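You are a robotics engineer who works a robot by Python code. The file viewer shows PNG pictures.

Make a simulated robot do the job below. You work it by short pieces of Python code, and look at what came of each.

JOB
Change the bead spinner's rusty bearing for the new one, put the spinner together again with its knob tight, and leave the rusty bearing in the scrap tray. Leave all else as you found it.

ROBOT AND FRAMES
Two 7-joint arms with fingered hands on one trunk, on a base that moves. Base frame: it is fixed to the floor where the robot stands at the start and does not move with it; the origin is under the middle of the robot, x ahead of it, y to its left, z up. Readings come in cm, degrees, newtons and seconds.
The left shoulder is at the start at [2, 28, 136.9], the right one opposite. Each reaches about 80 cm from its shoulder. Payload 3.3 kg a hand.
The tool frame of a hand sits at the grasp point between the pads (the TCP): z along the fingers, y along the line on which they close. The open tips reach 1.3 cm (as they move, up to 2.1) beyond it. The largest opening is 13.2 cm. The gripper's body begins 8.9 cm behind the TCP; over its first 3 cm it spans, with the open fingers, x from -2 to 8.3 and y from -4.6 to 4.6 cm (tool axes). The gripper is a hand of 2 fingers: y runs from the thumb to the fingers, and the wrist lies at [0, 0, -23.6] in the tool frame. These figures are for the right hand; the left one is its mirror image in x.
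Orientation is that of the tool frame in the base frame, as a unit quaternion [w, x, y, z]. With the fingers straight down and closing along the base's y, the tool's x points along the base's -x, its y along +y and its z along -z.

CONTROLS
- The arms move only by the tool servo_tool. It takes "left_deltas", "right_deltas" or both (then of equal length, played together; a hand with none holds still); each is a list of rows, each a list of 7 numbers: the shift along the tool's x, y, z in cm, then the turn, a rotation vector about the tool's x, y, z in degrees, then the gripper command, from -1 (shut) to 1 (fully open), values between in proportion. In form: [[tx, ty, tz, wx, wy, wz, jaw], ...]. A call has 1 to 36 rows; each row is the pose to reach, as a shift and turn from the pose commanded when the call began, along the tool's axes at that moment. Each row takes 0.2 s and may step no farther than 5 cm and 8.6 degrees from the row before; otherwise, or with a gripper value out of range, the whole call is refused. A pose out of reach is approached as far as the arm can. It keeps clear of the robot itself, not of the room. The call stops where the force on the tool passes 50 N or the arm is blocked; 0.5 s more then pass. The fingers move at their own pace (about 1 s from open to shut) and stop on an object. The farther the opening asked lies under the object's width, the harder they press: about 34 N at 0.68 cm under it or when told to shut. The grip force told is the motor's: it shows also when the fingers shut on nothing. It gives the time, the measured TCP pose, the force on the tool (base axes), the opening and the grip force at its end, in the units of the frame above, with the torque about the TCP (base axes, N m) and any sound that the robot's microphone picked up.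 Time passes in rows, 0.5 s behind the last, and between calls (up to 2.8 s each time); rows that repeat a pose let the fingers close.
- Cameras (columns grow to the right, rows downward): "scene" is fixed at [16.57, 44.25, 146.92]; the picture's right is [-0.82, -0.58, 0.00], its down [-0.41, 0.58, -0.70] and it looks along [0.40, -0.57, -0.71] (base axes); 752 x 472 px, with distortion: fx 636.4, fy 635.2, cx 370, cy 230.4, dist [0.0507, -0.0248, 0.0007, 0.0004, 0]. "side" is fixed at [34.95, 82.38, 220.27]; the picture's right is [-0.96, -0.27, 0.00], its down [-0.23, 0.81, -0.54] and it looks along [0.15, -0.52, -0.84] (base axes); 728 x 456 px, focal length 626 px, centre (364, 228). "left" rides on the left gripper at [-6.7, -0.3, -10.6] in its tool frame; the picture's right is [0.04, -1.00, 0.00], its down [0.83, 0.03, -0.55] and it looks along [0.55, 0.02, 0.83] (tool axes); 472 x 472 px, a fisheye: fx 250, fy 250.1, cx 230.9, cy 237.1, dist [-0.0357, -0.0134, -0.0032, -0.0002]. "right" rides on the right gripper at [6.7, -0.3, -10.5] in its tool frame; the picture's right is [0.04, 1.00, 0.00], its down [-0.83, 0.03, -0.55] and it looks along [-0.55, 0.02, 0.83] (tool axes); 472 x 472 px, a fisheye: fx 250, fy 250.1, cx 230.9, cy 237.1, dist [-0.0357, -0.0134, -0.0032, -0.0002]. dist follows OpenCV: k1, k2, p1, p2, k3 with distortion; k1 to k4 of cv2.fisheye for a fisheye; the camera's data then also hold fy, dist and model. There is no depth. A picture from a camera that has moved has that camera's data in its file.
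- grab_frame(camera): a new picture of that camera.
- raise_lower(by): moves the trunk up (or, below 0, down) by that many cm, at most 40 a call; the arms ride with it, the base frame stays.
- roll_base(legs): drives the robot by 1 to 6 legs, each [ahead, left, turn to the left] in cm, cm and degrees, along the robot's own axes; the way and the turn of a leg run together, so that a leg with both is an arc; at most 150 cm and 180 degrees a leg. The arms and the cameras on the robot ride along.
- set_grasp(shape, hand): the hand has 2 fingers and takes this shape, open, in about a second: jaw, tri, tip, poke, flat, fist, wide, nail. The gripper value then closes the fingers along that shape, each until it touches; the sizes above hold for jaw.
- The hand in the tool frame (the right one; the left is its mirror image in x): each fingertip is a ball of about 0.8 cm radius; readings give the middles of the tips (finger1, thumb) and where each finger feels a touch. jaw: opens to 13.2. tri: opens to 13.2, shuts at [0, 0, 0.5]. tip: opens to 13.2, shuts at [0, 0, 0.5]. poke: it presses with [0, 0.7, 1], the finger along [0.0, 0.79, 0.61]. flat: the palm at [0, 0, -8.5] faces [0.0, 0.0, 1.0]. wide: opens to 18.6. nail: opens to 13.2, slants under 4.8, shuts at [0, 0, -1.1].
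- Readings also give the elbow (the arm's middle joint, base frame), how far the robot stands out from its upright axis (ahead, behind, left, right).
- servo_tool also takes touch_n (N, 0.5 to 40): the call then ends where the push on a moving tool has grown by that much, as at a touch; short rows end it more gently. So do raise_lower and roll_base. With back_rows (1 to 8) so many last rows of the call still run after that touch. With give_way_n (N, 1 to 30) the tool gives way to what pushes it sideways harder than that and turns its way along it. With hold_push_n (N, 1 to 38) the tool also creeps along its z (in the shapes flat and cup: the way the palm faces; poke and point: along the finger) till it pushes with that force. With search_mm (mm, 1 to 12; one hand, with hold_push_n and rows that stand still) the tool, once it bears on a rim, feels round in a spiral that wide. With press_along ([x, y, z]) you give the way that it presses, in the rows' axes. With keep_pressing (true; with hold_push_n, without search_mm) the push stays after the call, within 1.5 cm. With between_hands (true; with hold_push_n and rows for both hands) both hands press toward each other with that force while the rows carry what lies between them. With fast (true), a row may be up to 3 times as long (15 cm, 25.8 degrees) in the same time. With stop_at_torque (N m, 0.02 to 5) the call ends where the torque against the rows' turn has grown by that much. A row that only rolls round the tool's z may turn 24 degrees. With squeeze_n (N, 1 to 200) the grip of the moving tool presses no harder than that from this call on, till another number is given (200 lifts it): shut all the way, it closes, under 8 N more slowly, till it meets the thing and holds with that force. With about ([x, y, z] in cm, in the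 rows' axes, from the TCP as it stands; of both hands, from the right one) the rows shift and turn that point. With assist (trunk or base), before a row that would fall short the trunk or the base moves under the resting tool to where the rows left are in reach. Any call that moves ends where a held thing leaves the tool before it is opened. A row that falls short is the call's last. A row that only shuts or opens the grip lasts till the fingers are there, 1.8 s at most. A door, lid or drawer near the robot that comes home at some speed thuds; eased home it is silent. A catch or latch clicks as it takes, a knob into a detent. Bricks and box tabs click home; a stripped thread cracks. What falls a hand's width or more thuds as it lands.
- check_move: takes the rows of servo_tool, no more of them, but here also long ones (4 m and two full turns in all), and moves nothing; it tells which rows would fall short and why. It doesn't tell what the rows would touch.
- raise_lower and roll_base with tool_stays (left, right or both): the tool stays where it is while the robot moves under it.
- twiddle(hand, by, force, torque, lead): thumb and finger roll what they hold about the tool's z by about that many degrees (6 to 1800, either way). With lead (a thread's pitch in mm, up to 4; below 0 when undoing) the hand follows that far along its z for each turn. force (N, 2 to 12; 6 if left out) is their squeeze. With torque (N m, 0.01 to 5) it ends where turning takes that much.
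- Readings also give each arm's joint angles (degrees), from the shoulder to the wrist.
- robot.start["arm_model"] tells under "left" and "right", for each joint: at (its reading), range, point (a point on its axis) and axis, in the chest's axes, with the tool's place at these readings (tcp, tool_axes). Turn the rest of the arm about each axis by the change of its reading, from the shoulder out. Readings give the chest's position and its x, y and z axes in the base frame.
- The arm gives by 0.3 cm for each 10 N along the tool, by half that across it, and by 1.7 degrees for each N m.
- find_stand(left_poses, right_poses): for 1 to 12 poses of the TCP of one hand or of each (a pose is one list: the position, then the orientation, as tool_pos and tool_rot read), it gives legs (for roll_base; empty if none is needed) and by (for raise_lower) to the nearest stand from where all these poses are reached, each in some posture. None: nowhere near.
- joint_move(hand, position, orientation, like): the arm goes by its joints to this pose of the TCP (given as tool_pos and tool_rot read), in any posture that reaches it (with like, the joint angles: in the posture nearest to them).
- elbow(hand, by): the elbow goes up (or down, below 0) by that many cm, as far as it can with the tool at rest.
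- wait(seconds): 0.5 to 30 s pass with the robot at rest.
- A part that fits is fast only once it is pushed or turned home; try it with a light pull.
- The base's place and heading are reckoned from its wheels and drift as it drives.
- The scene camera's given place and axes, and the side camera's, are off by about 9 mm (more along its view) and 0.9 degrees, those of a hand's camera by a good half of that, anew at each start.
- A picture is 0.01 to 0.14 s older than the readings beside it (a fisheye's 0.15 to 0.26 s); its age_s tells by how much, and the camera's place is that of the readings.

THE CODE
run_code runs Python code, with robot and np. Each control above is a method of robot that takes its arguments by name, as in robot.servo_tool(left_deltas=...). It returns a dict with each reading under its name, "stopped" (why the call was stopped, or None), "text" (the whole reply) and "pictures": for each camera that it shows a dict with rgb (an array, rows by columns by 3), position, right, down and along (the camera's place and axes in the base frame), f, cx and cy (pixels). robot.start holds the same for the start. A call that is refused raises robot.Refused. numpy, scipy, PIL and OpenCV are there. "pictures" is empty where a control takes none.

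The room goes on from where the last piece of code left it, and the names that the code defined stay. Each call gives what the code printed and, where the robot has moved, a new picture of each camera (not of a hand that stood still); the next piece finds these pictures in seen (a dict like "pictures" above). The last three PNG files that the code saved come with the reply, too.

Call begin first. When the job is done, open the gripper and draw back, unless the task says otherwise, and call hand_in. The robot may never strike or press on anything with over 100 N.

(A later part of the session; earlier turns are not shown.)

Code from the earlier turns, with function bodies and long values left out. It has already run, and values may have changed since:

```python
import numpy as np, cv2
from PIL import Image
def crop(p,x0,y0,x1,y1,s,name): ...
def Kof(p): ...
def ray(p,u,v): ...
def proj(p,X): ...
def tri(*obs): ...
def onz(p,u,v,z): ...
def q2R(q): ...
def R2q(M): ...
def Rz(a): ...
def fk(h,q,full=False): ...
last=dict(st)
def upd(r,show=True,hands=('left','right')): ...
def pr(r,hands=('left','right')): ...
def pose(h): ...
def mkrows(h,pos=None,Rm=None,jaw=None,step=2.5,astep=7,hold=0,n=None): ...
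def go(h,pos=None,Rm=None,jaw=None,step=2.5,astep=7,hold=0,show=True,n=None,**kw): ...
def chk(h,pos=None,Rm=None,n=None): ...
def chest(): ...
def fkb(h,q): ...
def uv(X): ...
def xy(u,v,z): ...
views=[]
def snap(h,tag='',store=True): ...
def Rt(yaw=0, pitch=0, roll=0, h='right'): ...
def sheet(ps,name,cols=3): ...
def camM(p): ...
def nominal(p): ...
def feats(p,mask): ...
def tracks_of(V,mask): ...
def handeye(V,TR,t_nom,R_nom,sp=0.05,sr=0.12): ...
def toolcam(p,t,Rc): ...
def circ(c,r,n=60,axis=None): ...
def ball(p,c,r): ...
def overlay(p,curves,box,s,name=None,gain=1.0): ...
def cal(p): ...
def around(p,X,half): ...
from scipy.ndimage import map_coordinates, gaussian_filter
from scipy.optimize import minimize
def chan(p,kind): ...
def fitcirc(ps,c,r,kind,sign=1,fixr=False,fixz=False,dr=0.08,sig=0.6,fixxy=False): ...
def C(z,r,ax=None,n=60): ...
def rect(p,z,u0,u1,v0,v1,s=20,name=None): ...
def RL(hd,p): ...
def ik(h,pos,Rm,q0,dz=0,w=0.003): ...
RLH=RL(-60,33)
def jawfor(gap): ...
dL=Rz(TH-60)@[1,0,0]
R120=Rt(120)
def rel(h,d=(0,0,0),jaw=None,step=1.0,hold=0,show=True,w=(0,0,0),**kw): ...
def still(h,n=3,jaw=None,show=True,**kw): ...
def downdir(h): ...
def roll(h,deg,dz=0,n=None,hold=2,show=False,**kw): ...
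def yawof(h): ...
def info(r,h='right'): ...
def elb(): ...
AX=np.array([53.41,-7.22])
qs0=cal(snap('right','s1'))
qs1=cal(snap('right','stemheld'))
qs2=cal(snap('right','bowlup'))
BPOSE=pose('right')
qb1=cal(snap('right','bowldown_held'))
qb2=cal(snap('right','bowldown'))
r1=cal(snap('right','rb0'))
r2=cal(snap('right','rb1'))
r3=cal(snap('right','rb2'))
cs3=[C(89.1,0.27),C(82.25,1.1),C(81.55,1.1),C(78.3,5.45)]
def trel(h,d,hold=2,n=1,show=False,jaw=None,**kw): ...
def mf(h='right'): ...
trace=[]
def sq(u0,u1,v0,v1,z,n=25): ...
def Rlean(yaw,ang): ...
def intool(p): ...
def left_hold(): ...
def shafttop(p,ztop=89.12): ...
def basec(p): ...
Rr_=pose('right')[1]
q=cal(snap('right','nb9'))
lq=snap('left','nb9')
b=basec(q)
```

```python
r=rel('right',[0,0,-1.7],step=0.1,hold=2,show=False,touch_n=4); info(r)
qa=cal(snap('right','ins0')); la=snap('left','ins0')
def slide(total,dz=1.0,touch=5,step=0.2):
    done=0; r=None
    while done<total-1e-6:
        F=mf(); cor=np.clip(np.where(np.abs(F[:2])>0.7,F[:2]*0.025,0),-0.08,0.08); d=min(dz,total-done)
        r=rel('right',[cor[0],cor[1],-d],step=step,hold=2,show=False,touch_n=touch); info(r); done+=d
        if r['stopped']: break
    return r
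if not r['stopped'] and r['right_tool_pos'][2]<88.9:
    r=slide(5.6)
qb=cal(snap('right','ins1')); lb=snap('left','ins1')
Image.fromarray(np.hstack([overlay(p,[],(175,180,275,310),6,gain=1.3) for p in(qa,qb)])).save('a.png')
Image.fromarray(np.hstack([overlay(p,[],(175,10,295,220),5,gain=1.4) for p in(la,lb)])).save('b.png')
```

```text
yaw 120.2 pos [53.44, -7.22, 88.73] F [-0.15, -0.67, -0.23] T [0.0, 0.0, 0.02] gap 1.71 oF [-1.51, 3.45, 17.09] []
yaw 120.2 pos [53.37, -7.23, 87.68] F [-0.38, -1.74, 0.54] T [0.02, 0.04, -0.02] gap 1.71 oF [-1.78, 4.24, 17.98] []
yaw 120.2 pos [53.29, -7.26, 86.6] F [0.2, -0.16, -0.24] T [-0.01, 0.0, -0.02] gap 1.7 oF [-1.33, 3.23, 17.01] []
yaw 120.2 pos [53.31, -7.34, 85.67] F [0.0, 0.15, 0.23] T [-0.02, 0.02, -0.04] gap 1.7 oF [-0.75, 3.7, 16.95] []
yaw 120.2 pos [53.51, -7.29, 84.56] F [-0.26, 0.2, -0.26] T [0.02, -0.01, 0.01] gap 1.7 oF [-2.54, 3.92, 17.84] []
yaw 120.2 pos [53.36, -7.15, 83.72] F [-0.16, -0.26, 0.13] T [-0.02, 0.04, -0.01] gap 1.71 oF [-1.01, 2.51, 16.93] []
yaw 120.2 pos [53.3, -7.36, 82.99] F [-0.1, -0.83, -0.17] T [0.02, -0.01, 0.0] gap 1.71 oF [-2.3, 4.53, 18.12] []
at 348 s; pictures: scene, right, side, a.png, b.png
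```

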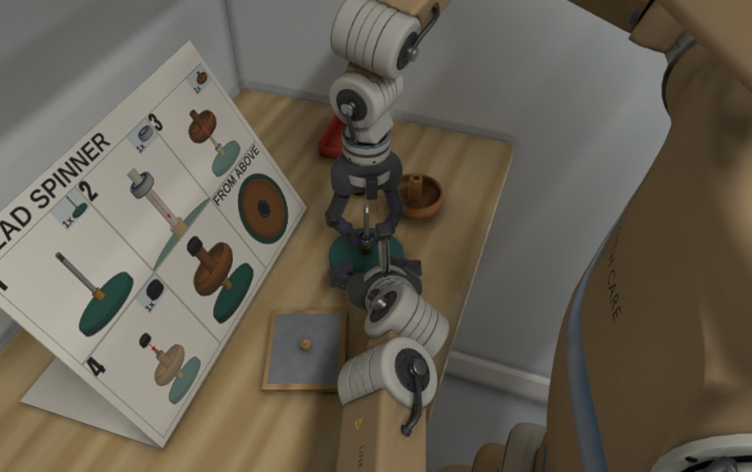

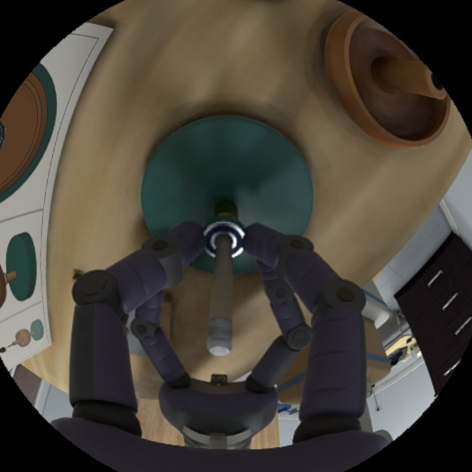

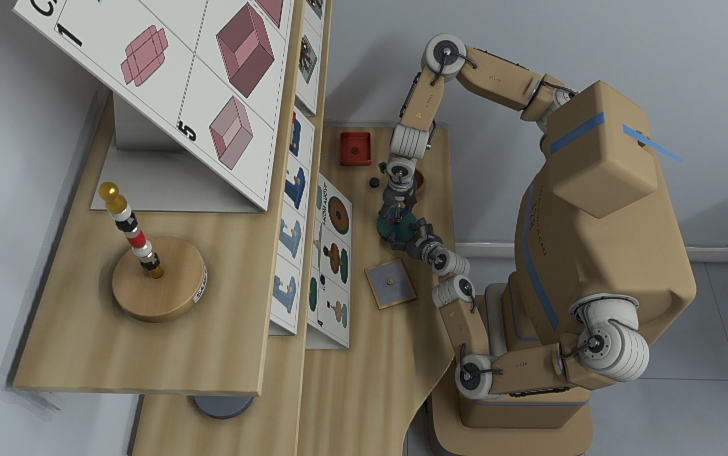

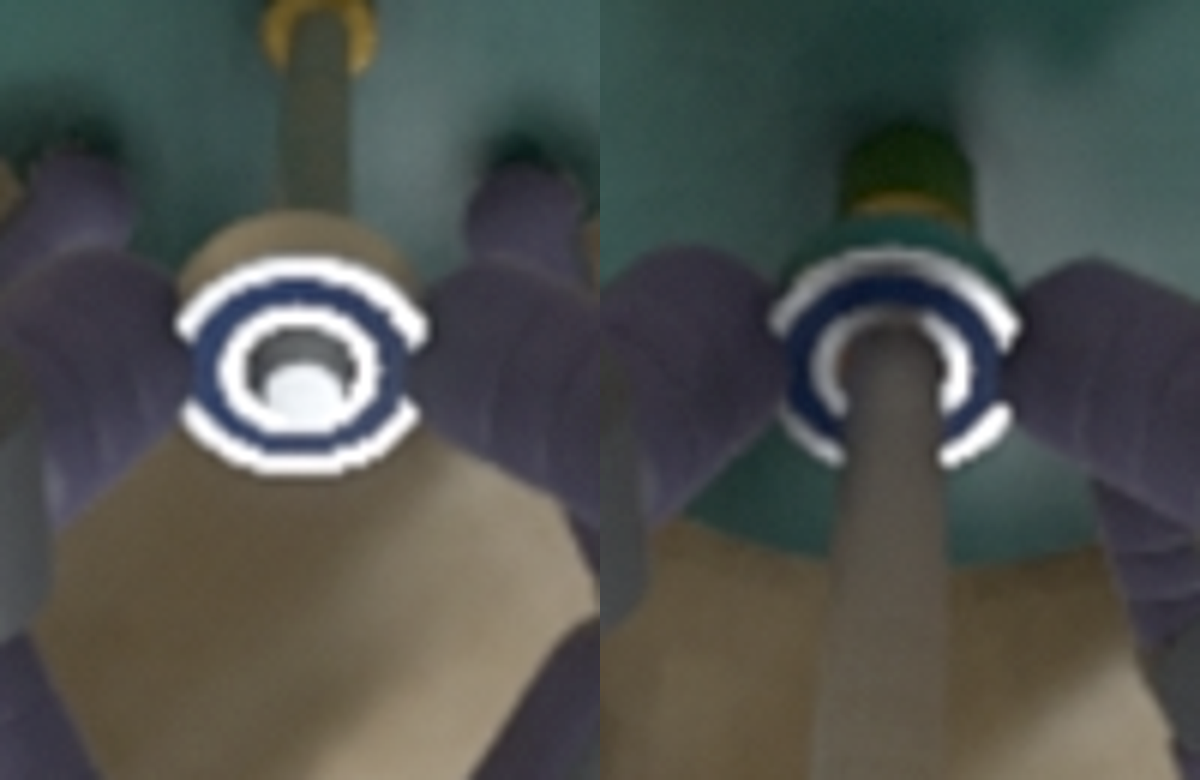

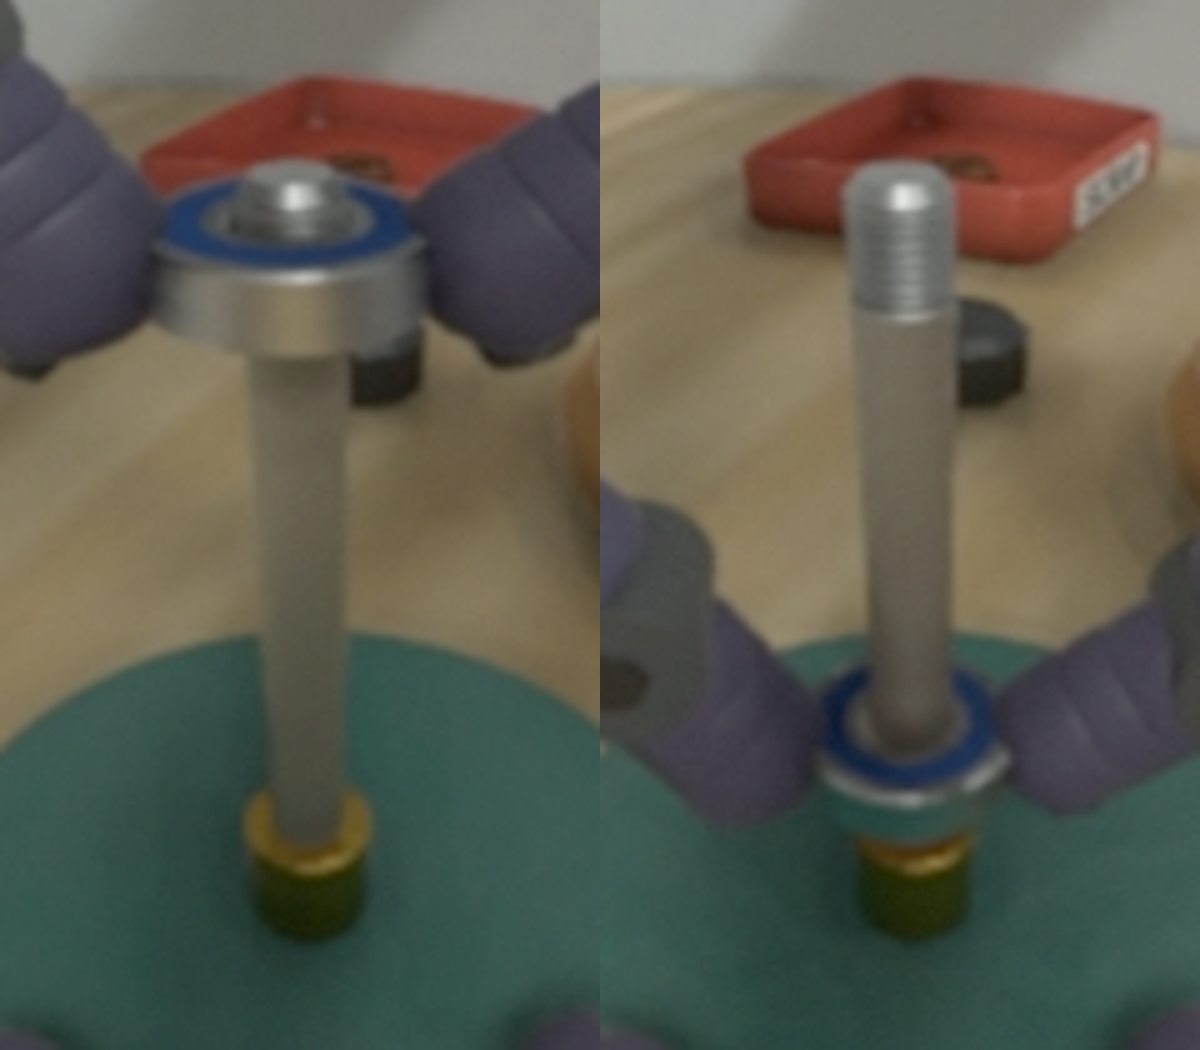

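```python
r=rel('right',[0,-0.01,-1.3],step=0.08,hold=0,show=False,touch_n=4); info(r)
info(still('right',6,show=False,hold_push_n=6))
info(still('right',4,jaw=jawfor(3.6),show=False))
qc=cal(snap('right','seated')); lc=snap('left','seated')
info(rel('right',[0,0,2.8],step=0.6,hold=2,show=False,touch_n=4))
qd=cal(snap('right','seated2')); ld=snap('left','seated2')
lr2=[v for v in views if v['tag']=='rb2' and v['h']=='left'][0]
Image.fromarray(np.hstack([overlay(p,[],(195,130,275,215),8,gain=1.5) for p in(lr2,ld)])).save('b.png')
Image.fromarray(np.hstack([overlay(p,cs3,(185,170,265,250),8,gain=1.5) for p in(r3,qd)])).save('a.png')
```

```text
yaw 120.2 pos [53.38, -7.35, 82.09] F [-0.5, 0.6, 1.9] T [-0.02, -0.03, 0.03] gap 1.73 oF [-0.8, 3.7, 17.8] ["stopped in row 17 (right hand): the force on the tool changed by as much as was asked; the commanded pose now lies on the row's line, as far along as the tool got"]
yaw 120.2 pos [53.49, -7.36, 81.98] F [-0.16, 0.46, 4.68] T [0.02, -0.01, 0.0] gap 1.74 oF [-1.31, 2.95, 17.25] []
yaw 120.2 pos [53.49, -7.41, 82.02] F [0.15, 0.35, 0.55] T [0.01, -0.01, -0.03] gap 3.65 oF [-0.96, 3.7, 16.98] []
yaw 120.2 pos [53.38, -7.31, 84.53] F [-0.13, -0.48, 0.05] T [-0.02, 0.01, 0.01] gap 3.65 oF [-1.66, 3.22, 17.56] []
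at 358 s; pictures: scene, right, side, b.png, a.png
```

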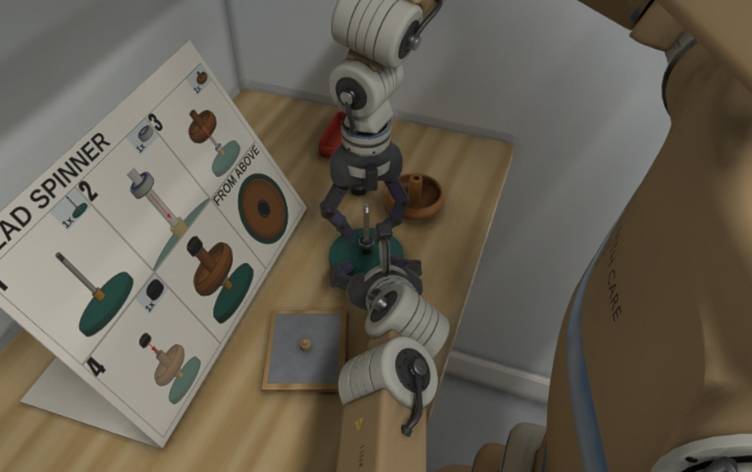

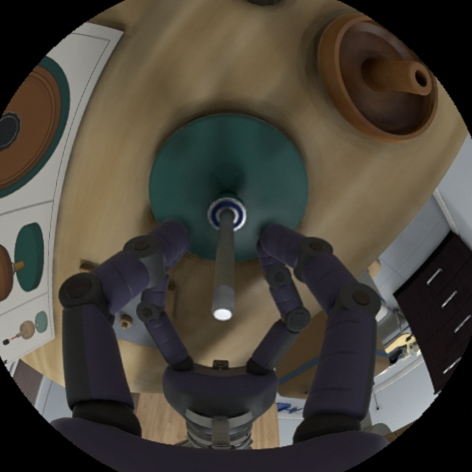

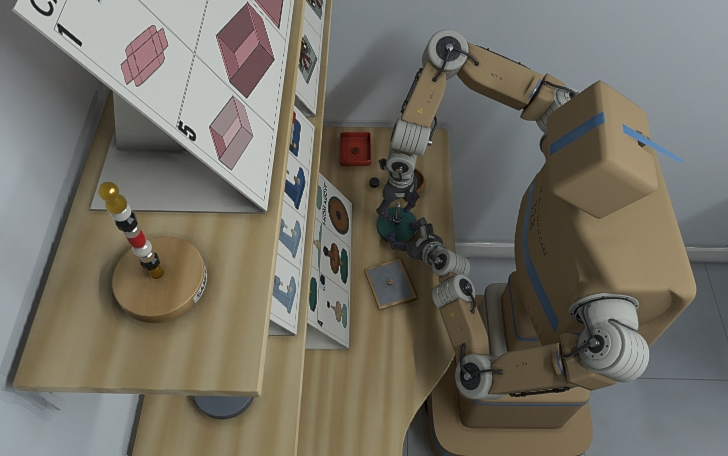

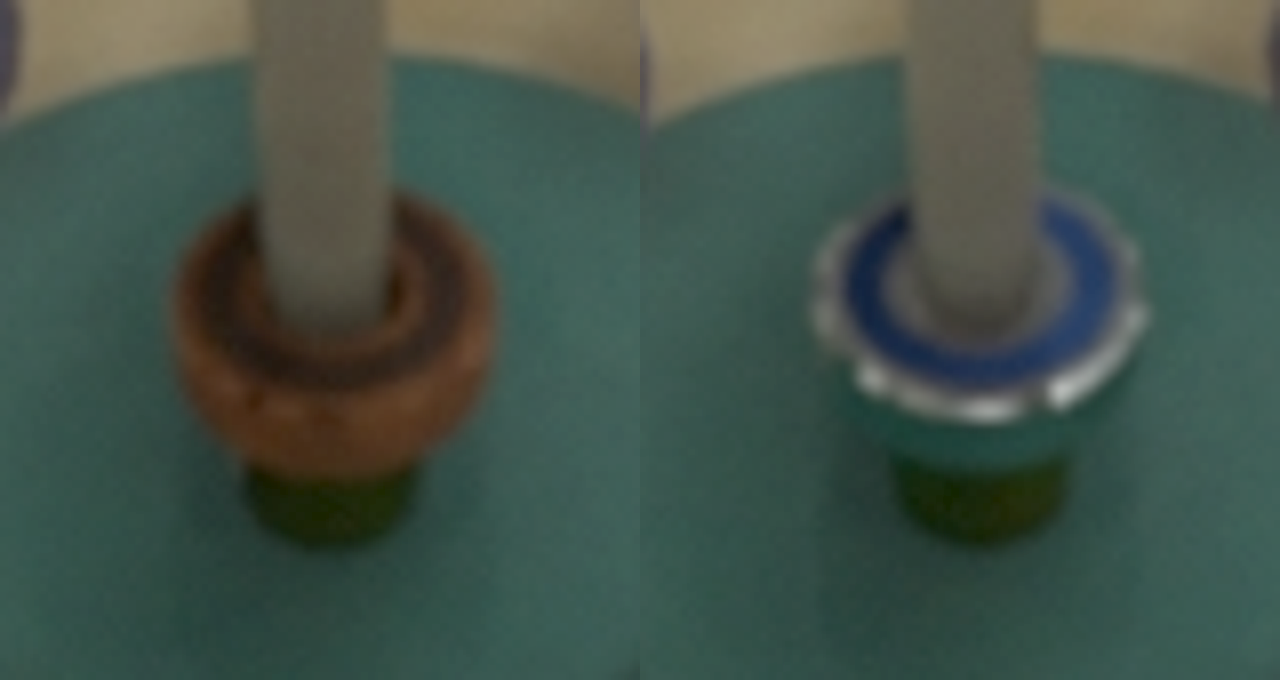

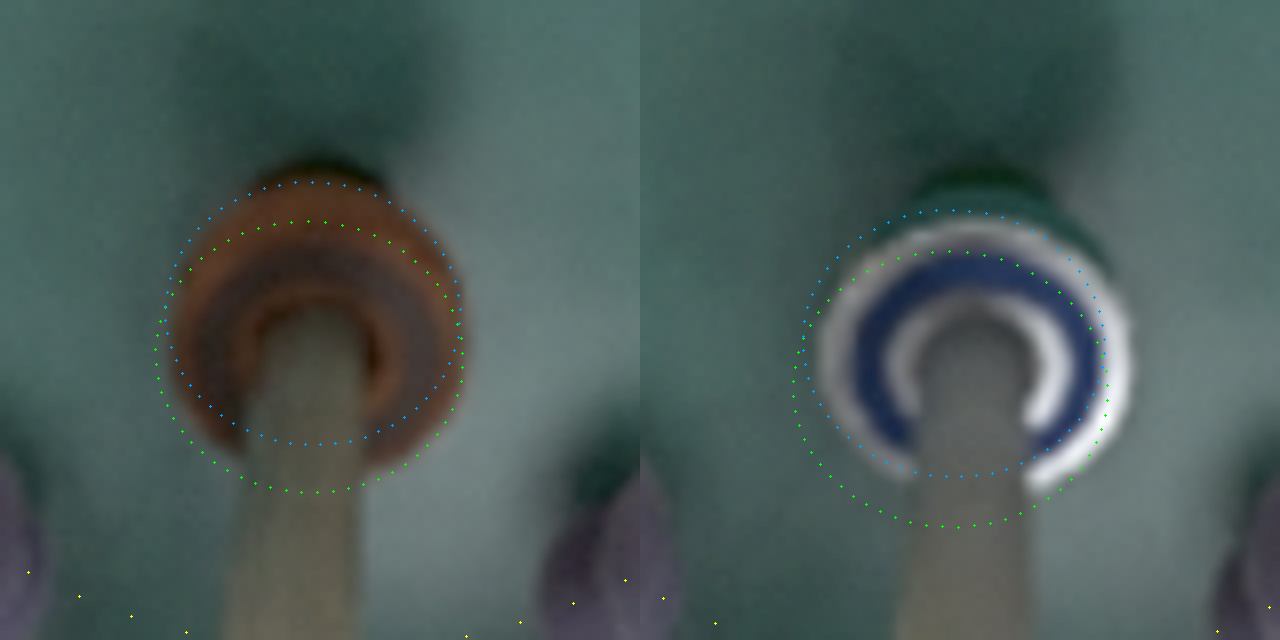

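```python
info(rel('right',[0,0,8.5],step=1.2,hold=1,show=False,touch_n=5))
info(go('right',xy(48,-30,92),R120,step=1.5,show=False)); print(elb())
info(go('right',[*BPOSE[0][:2],87.5],R120,step=1.2,hold=2,show=False)); print(elb())
ZR=85.24-(87.5-83.47)
def bowlc(p,z):
    # bowl rim centre, tool frame
    c,rr,_=fitcirc([intool(p)],[0,0,z],3.93,'gray',-1,fixz=True); return c,rr
print('refs',bowlc(qb1,83.47-ZR),bowlc(qb2,83.47-ZR),bowlc(qs0,87.54-85.24),bowlc(qs1,87.52-85.24),bowlc(qs2,87.52-85.24))
q=cal(snap('right','bw0')); c,rr=bowlc(q,q['tp'][2]-ZR); print(c,rr)
info(rel('right',q['tR']@[c[0],c[1],0]+[0,0,83.47-q['tp'][2]],step=0.7,hold=3,show=False,touch_n=3)); print(elb())
q=cal(snap('right','bw1')); print(bowlc(q,83.47-ZR))
Image.fromarray(np.hstack([overlay(p,[],(135,110,315,290),4,gain=1.4) for p in(qb2,q)])).save('a.png')
```

```text
yaw 120.2 pos [53.37, -7.26, 93.06] F [0.8, -0.6, -0.4] T [0.03, 0.04, 0.03] gap 3.65 oF [-0.6, 3.2, 16.3] []
yaw 120.1 pos [54.34, -15.97, 92.16] F [0.6, -0.4, -0.1] T [0.01, -0.01, 0.03] gap 3.65 oF [-0.4, 3.5, 18.6] []
[ 34.3 -45.1 127.3]
yaw 120.1 pos [53.79, -21.06, 87.42] F [-0.24, -0.14, 0.1] T [0.01, -0.01, -0.01] gap 3.65 oF [-1.42, 4.28, 18.68] []
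[ 32.3 -49.  124.6]
refs (array([-0.167,  0.023,  2.26 ]), 3.99) (array([0.08 , 0.009, 2.26 ]), 3.802) (array([-0.186, -0.074,  2.3  ]), 3.984) (array([-0.189,  0.019,  2.28 ]), 3.996) (array([-0.175,  0.012,  2.28 ]), 3.99)
[-0.041  0.058  6.21 ] 3.985
yaw 120.1 pos [53.72, -21.07, 83.39] F [0.31, 0.56, -0.35] T [-0.01, 0.01, 0.03] gap 3.65 oF [-1.55, 3.44, 18.61] []
[ 33.4 -48.9 121.7]
(array([ 1.00e-03, -6.10e-02,  2.26e+00]), 4.031)
at 368 s; pictures: scene, right, side, a.png
```

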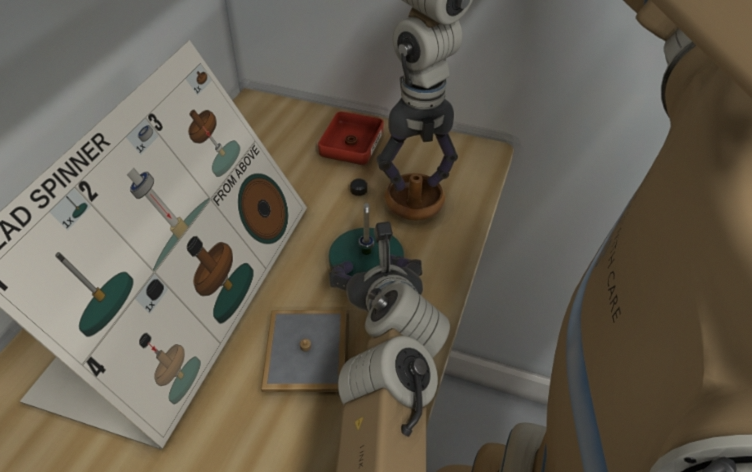

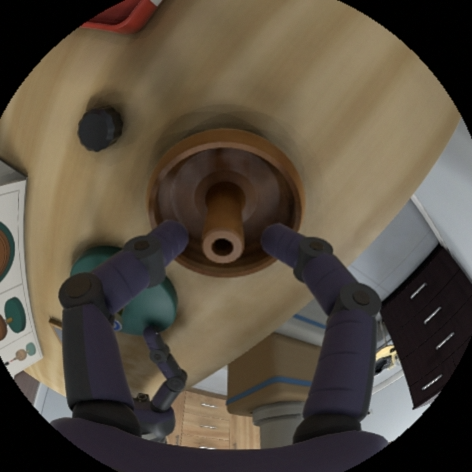

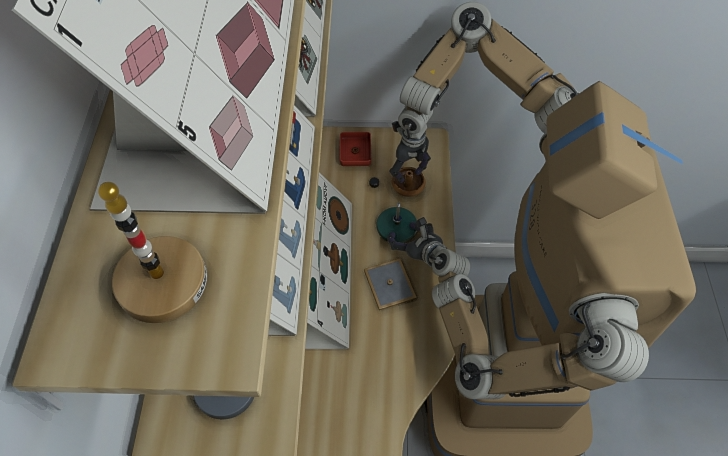

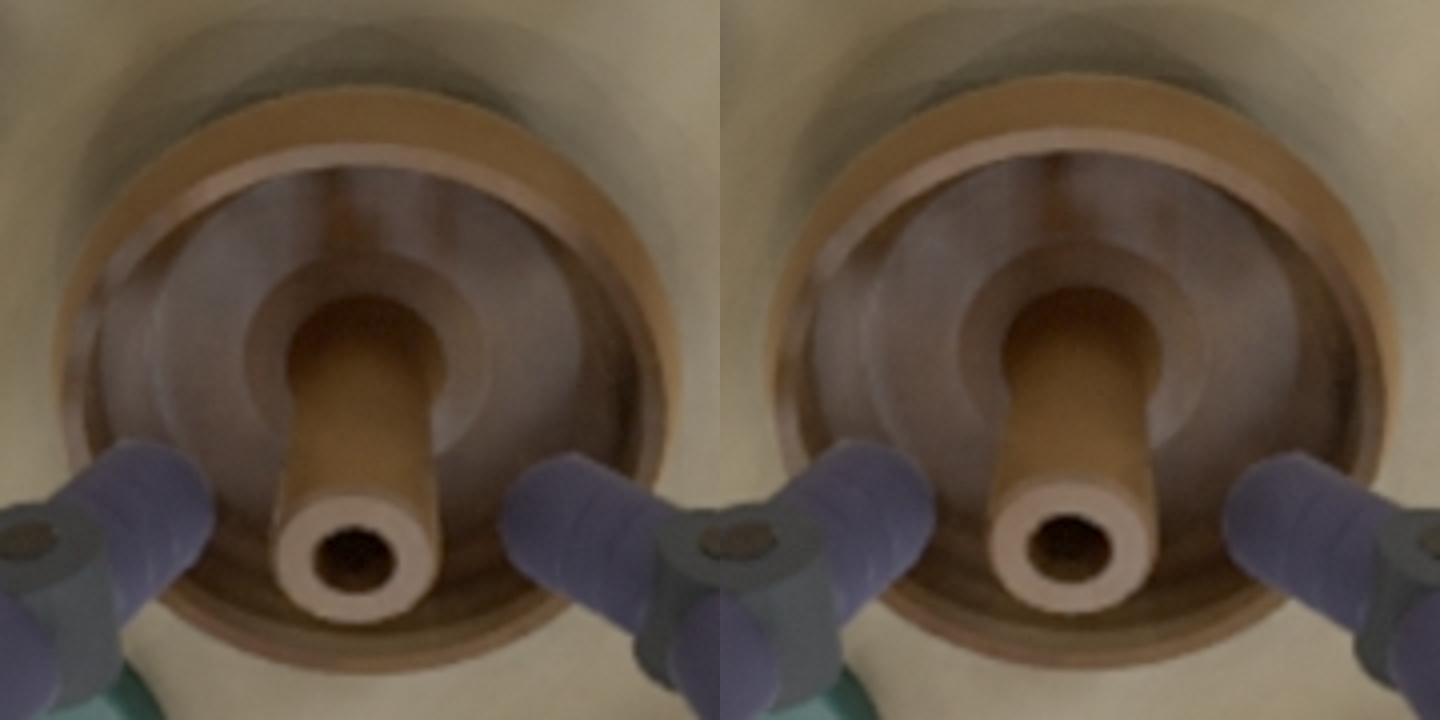

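```python
info(trel('right',[0.1,-0.08,0.0]))
info(still('right',6,jaw=-1,squeeze_n=25,show=False)); print(last['right_fingertips'],last.get('right_touch'))
q0=cal(snap('right','bw2'))
info(rel('right',[0,0,3],step=0.5,hold=1,show=False)); print(elb())
info(go('right',xy(47,-33,97),R120,step=1.3,hold=1,show=False)); print(elb())
info(go('right',[*AX,97.5],R120,step=1.2,hold=3,show=False)); print(elb())
q=cal(snap('right','bw3')); print(bowlc(q0,2.2),bowlc(q,2.2),bowlc(qs2,2.2))
Image.fromarray(np.hstack([overlay(p,[],(135,90,315,290),4,gain=1.4) for p in(qs2,q)])).save('a.png')
```

```text
yaw 120.1 pos [53.88, -20.96, 83.44] F [0.47, 0.13, -0.06] T [0.02, -0.01, -0.02] gap 3.65 oF [-1.44, 3.41, 18.04] []
yaw 120.1 pos [53.87, -20.97, 83.43] F [0.1, 0.1, 0.12] T [-0.03, 0.01, -0.02] gap 1.69 oF [-1.49, 3.7, 18.48] []
[[-0.05, 1.32, 0.41], [-0.01, -1.37, 0.44]] [[0.0, 0.88, 0.4], [0.01, -0.99, 0.46]]
yaw 120.1 pos [53.85, -21.18, 86.4] F [0.8, -0.3, -0.4] T [0.03, -0.02, 0.0] gap 1.69 oF [-0.6, 3.2, 18.1] []
[ 32.6 -49.2 123.3]
yaw 119.8 pos [54.31, -18.6, 96.92] F [-1.0, 0.4, -0.1] T [0.03, -0.01, 0.01] gap 1.69 oF [-1.8, 3.1, 17.3] []
[ 31.3 -46.1 129.9]
yaw 120.3 pos [53.3, -7.26, 97.39] F [-0.27, 0.19, -0.34] T [-0.04, 0.01, -0.03] gap 1.69 oF [-0.39, 2.79, 17.57] []
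[ 36.4 -38.3 131.4]
(array([ 0.029, -0.097,  2.2  ]), 3.893) (array([-0.163, -0.059,  2.2  ]), 4.051) (array([-0.129,  0.015,  2.2  ]), 3.964)
at 379 s; pictures: scene, right, side, a.png
```

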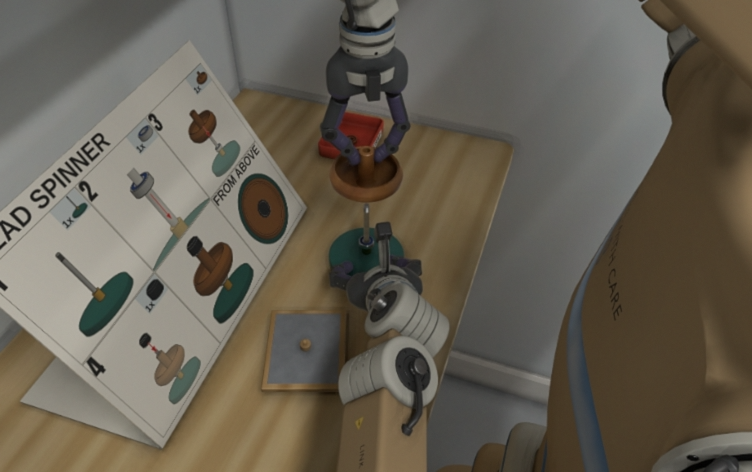

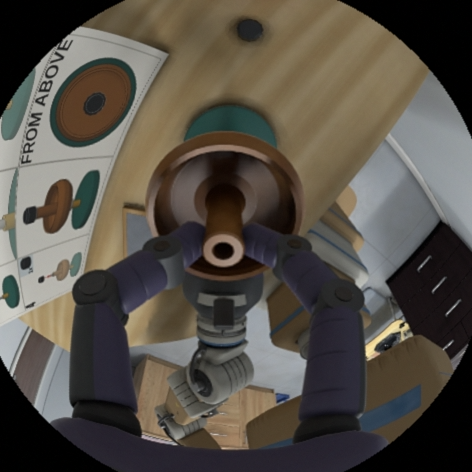

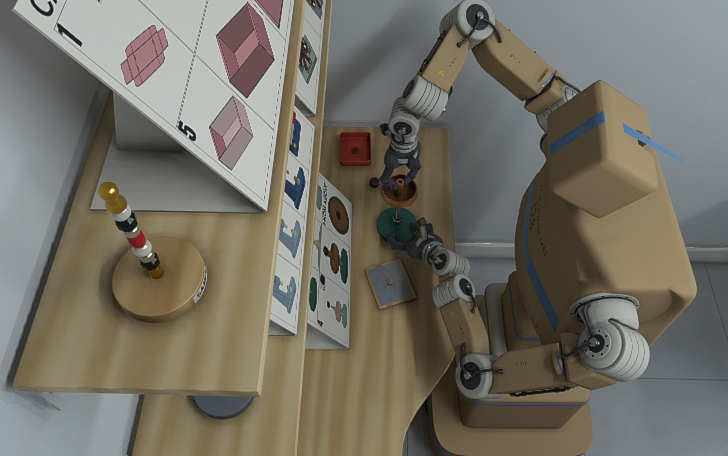

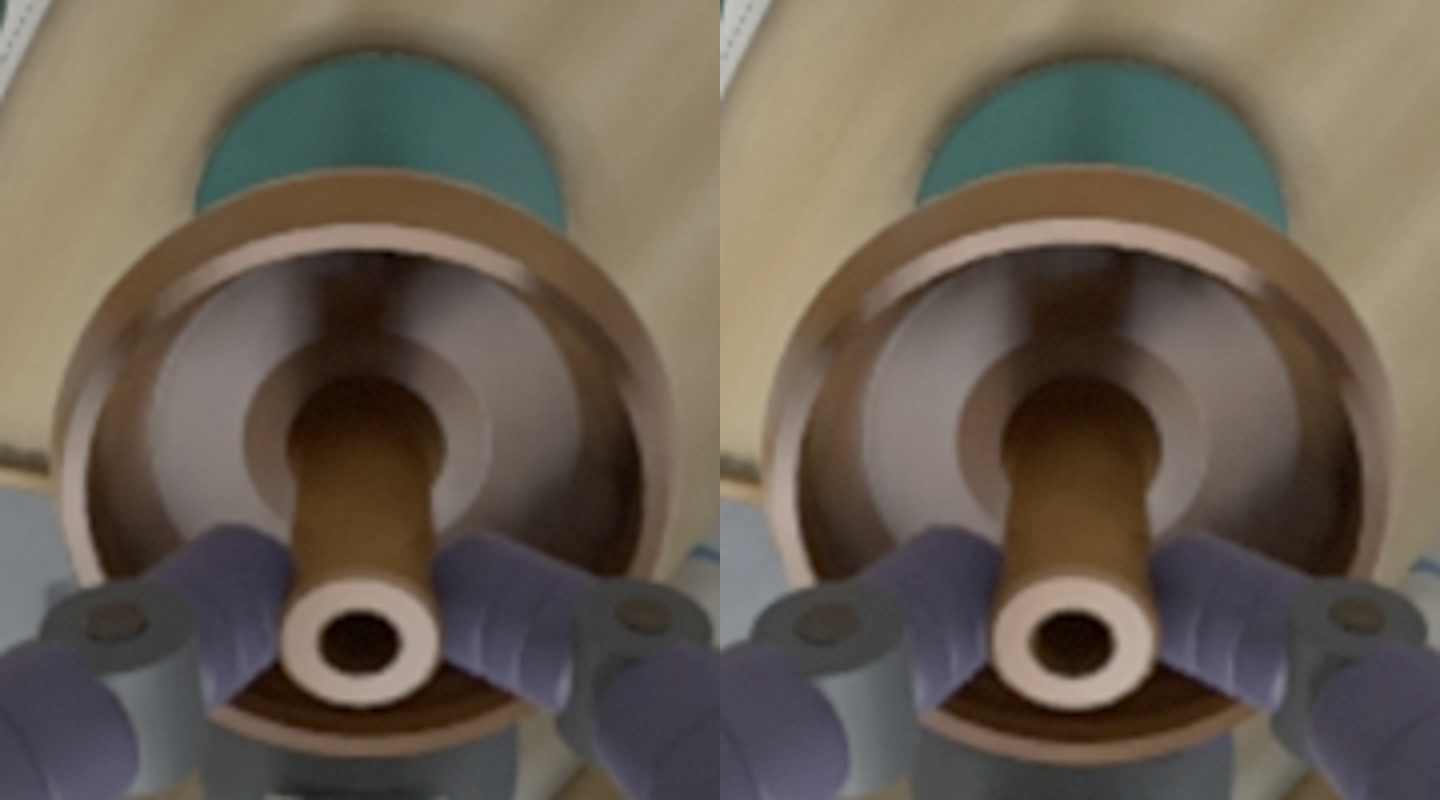

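```python
def arcfit(p,c,r,kind,sign,a0,a1,dr=0.1):
    # fit centre (x,y) of a circle in the tool frame from an arc
    tp=intool(p); im=gaussian_filter(chan(p,kind),0.6); a=np.radians(np.linspace(a0,a1,80)); U=np.stack([np.cos(a),np.sin(a),0*a],1)
    def f(x):
        cc=np.array([x[0],x[1],c[2]]); A=proj(tp,cc+U*(r-dr)); B=proj(tp,cc+U*(r+dr))
        return -sign*np.mean(map_coordinates(im,A[:,::-1].T,order=1)-map_coordinates(im,B[:,::-1].T,order=1))
    x0=np.array(c[:2],float); o=minimize(f,x0,method='Nelder-Mead',options=dict(initial_simplex=np.vstack([x0,x0+np.eye(2)*0.12]),xatol=1e-3,fatol=1e-7)); return o.x.round(3)
def basearc(p,a=55): return arcfit(p,[0,0,p['tp'][2]-78.8],5.47,'green',1,-a,a)
print('ref on shaft',basearc(qs1,30),basearc(qs0,30),'up',basearc(qs2),'now',basearc(q),'bearing refs',[basearc(t[0]).tolist() for t in trace[1:5]],basearc(qa))
info(rel('right',[0,0,-2.5],step=0.5,hold=3,show=False,touch_n=3))
q=cal(snap('right','bw4')); lq=snap('left','bw4'); print(basearc(q))
overlay(lq,[],(50,0,420,200),3.5,'b.png',gain=1.4);
```

```text
ref on shaft [-0.114 -0.09 ] [-0.14  -0.104] up [ 0.046 -0.02 ] now [-0.132  0.009] bearing refs [[-0.102, 0.113], [-0.108, 0.065], [-0.074, 0.099], [-0.085, 0.041]] [-0.065  0.068]
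yaw 120.3 pos [53.45, -7.36, 95.09] F [-0.06, -0.08, -0.59] T [0.01, 0.01, 0.01] gap 1.69 oF [-0.75, 2.86, 17.48] []
[-0.198  0.018]
at 381 s; pictures: scene, right, side, b.png
```

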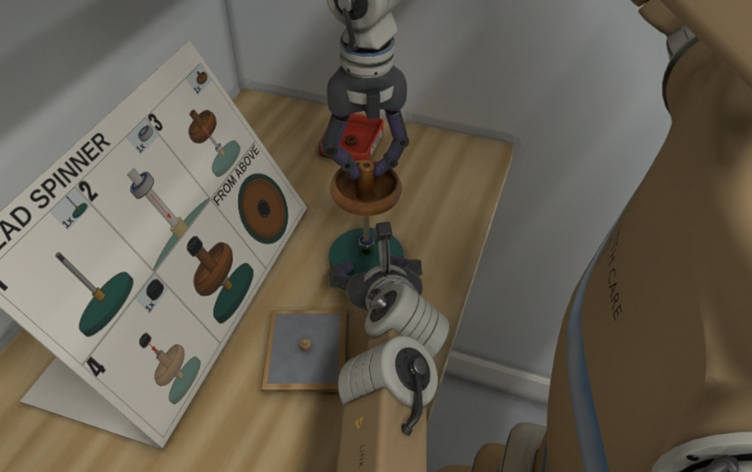

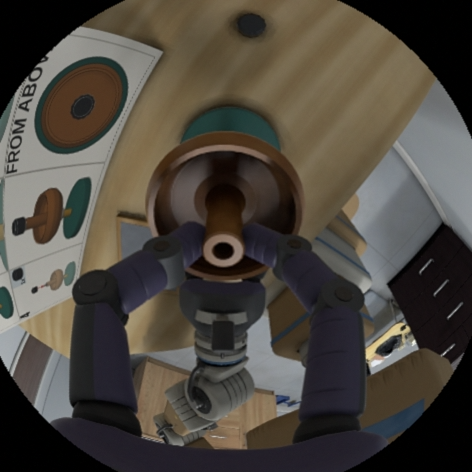

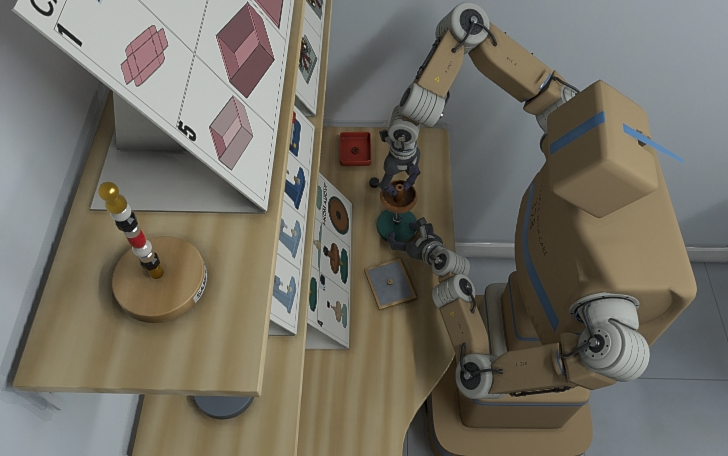

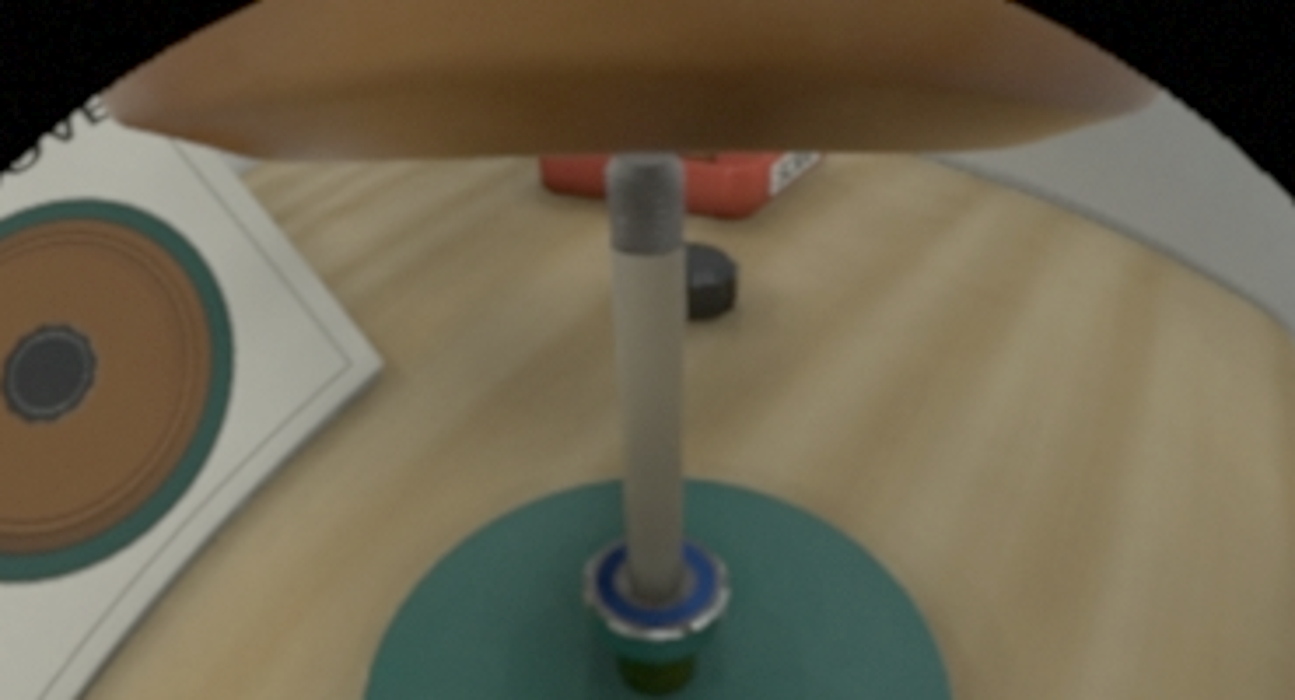

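```python
info(trel('right',[-0.06,0.1,0]))
r=rel('right',[0,0,-2.0],step=0.1,hold=2,show=False,touch_n=3); info(r)
q1_=cal(snap('right','bw5')); print(basearc(q1_),bowlc(q1_,2.2))
if not r['stopped']:
    r=slide(4.8,touch=4)
q=cal(snap('right','bw6')); lq=snap('left','bw6')
Image.fromarray(np.hstack([overlay(p,[],(135,90,315,290),4,gain=1.4) for p in(q1_,q)])).save('a.png')
overlay(lq,[],(110,0,350,290),3.5,'b.png',gain=1.4);
```

```text
yaw 120.3 pos [53.32, -7.31, 94.99] F [0.05, -0.03, -0.53] T [-0.01, 0.0, 0.01] gap 1.69 oF [-0.42, 2.75, 17.8] []
yaw 120.3 pos [53.1, -7.46, 92.94] F [-0.12, 0.12, -0.3] T [0.02, 0.0, 0.01] gap 1.69 oF [-0.76, 3.21, 17.69] []
[-0.03 -0.09] (array([-0.164, -0.061,  2.2  ]), 4.052)
yaw 120.3 pos [53.34, -7.23, 92.07] F [0.32, 0.34, -0.76] T [0.05, 0.0, 0.02] gap 1.69 oF [-0.54, 3.01, 17.49] []
yaw 120.3 pos [53.24, -7.23, 91.1] F [0.22, 0.31, -0.52] T [0.04, -0.03, -0.01] gap 1.66 oF [-0.71, 2.47, 17.67] []
yaw 120.3 pos [53.21, -7.22, 90.02] F [1.05, 1.28, 0.33] T [0.03, -0.02, 0.01] gap 1.66 oF [-0.4, 2.4, 17.92] []
yaw 120.3 pos [53.33, -7.47, 89.02] F [0.22, -0.32, -0.18] T [0.0, -0.04, 0.07] gap 1.66 oF [-0.64, 2.65, 17.58] []
yaw 120.3 pos [53.27, -7.38, 88.27] F [0.7, 0.27, -0.38] T [0.0, 0.02, 0.02] gap 1.66 oF [-0.6, 2.25, 17.57] []
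at 395 s; pictures: scene, right, side, a.png, b.png
```

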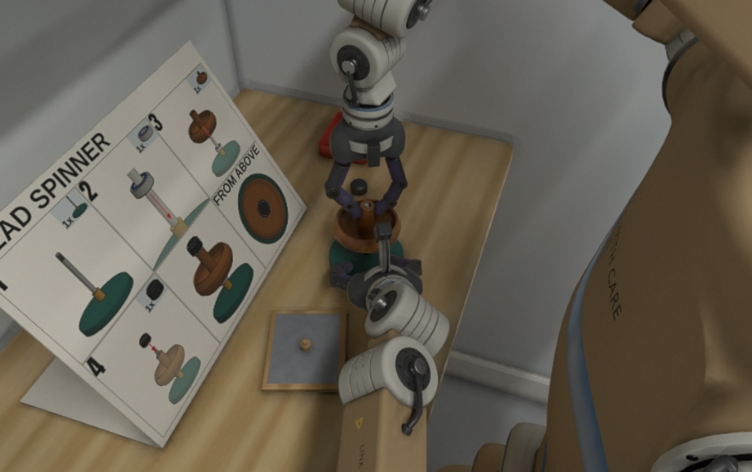

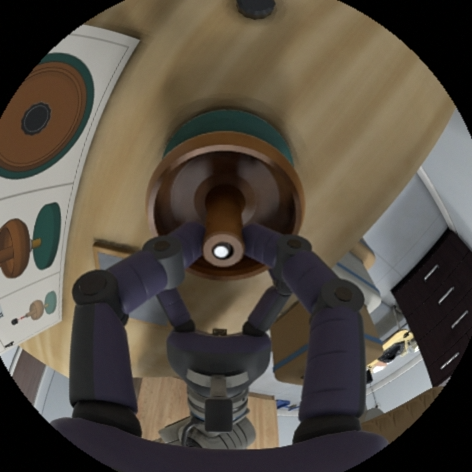

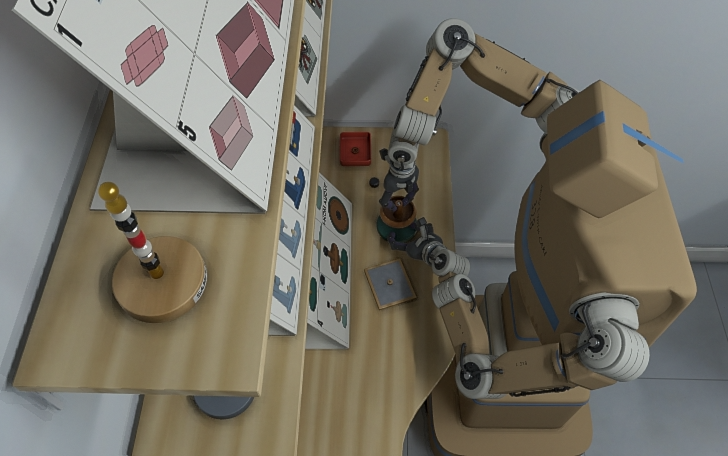

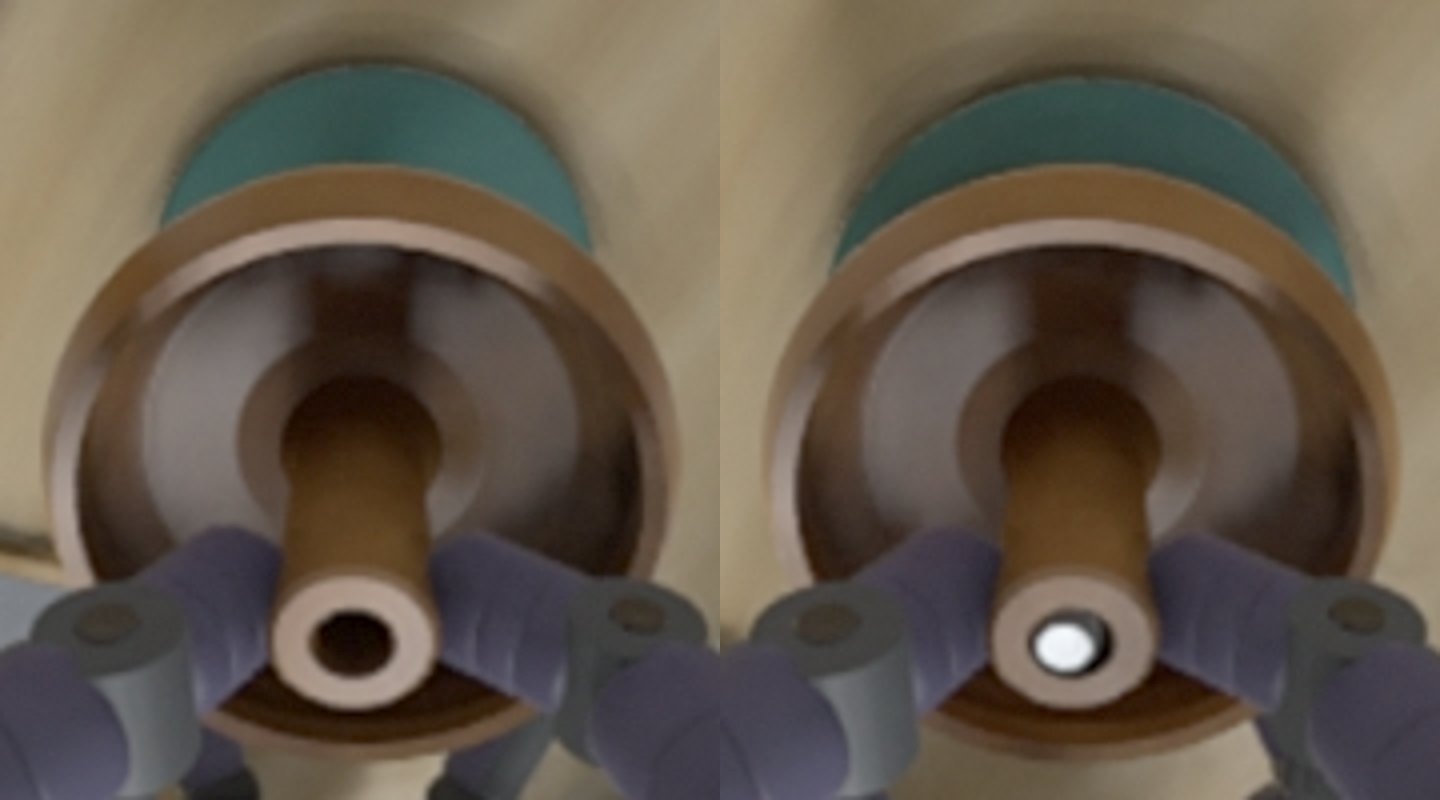

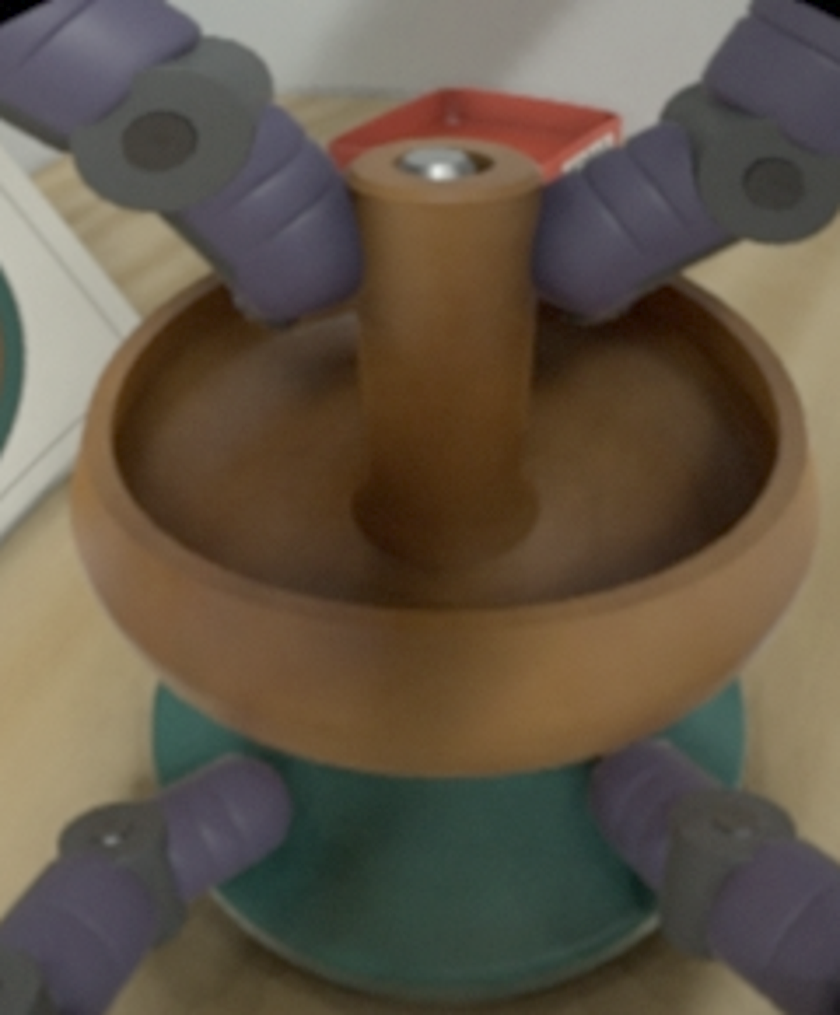

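```python
info(trel('right',[0,-0.07,0]))
r=rel('right',[0,0,-1.5],step=0.08,hold=0,show=False,touch_n=4); info(r)
info(still('right',5,show=False,hold_push_n=4))
info(still('right',4,jaw=jawfor(4.2),show=False))
info(rel('right',[0,0,6],step=0.8,hold=2,show=False,touch_n=4))
lq=snap('left','bowlon'); q=cal(snap('right','bowlon'))
lref=[v for v in views if v['tag']=='k8' and v['h']=='left'][0]
Image.fromarray(np.hstack([overlay(p,[],(165,20,305,250),5,gain=1.4) for p in(lref,lq)])).save('b.png')
```

```text
yaw 120.3 pos [53.26, -7.24, 88.4] F [-0.29, 0.03, -0.91] T [-0.02, 0.0, -0.01] gap 1.66 oF [-0.49, 2.51, 17.31] []
yaw 120.3 pos [53.42, -7.28, 87.01] F [-0.7, 0.0, 1.9] T [-0.02, 0.05, 0.0] gap 1.69 oF [-1.9, 2.6, 19.1] ["stopped in row 18 (right hand): the force on the tool changed by as much as was asked; the commanded pose now lies on the row's line, as far along as the tool got"]
yaw 120.3 pos [53.44, -7.25, 86.99] F [-0.42, -0.05, 2.91] T [-0.01, 0.02, 0.02] gap 1.69 oF [-0.81, 2.33, 17.57] []
yaw 120.3 pos [53.35, -7.17, 86.84] F [-0.15, -0.06, 0.74] T [-0.01, -0.01, 0.03] gap 4.25 oF [-0.73, 2.08, 17.36] []
yaw 120.3 pos [53.31, -7.24, 92.82] F [0.24, 0.17, 0.02] T [0.02, 0.0, 0.0] gap 4.25 oF [-1.05, 2.01, 17.78] []
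at 406 s; pictures: scene, right, side, b.png
```

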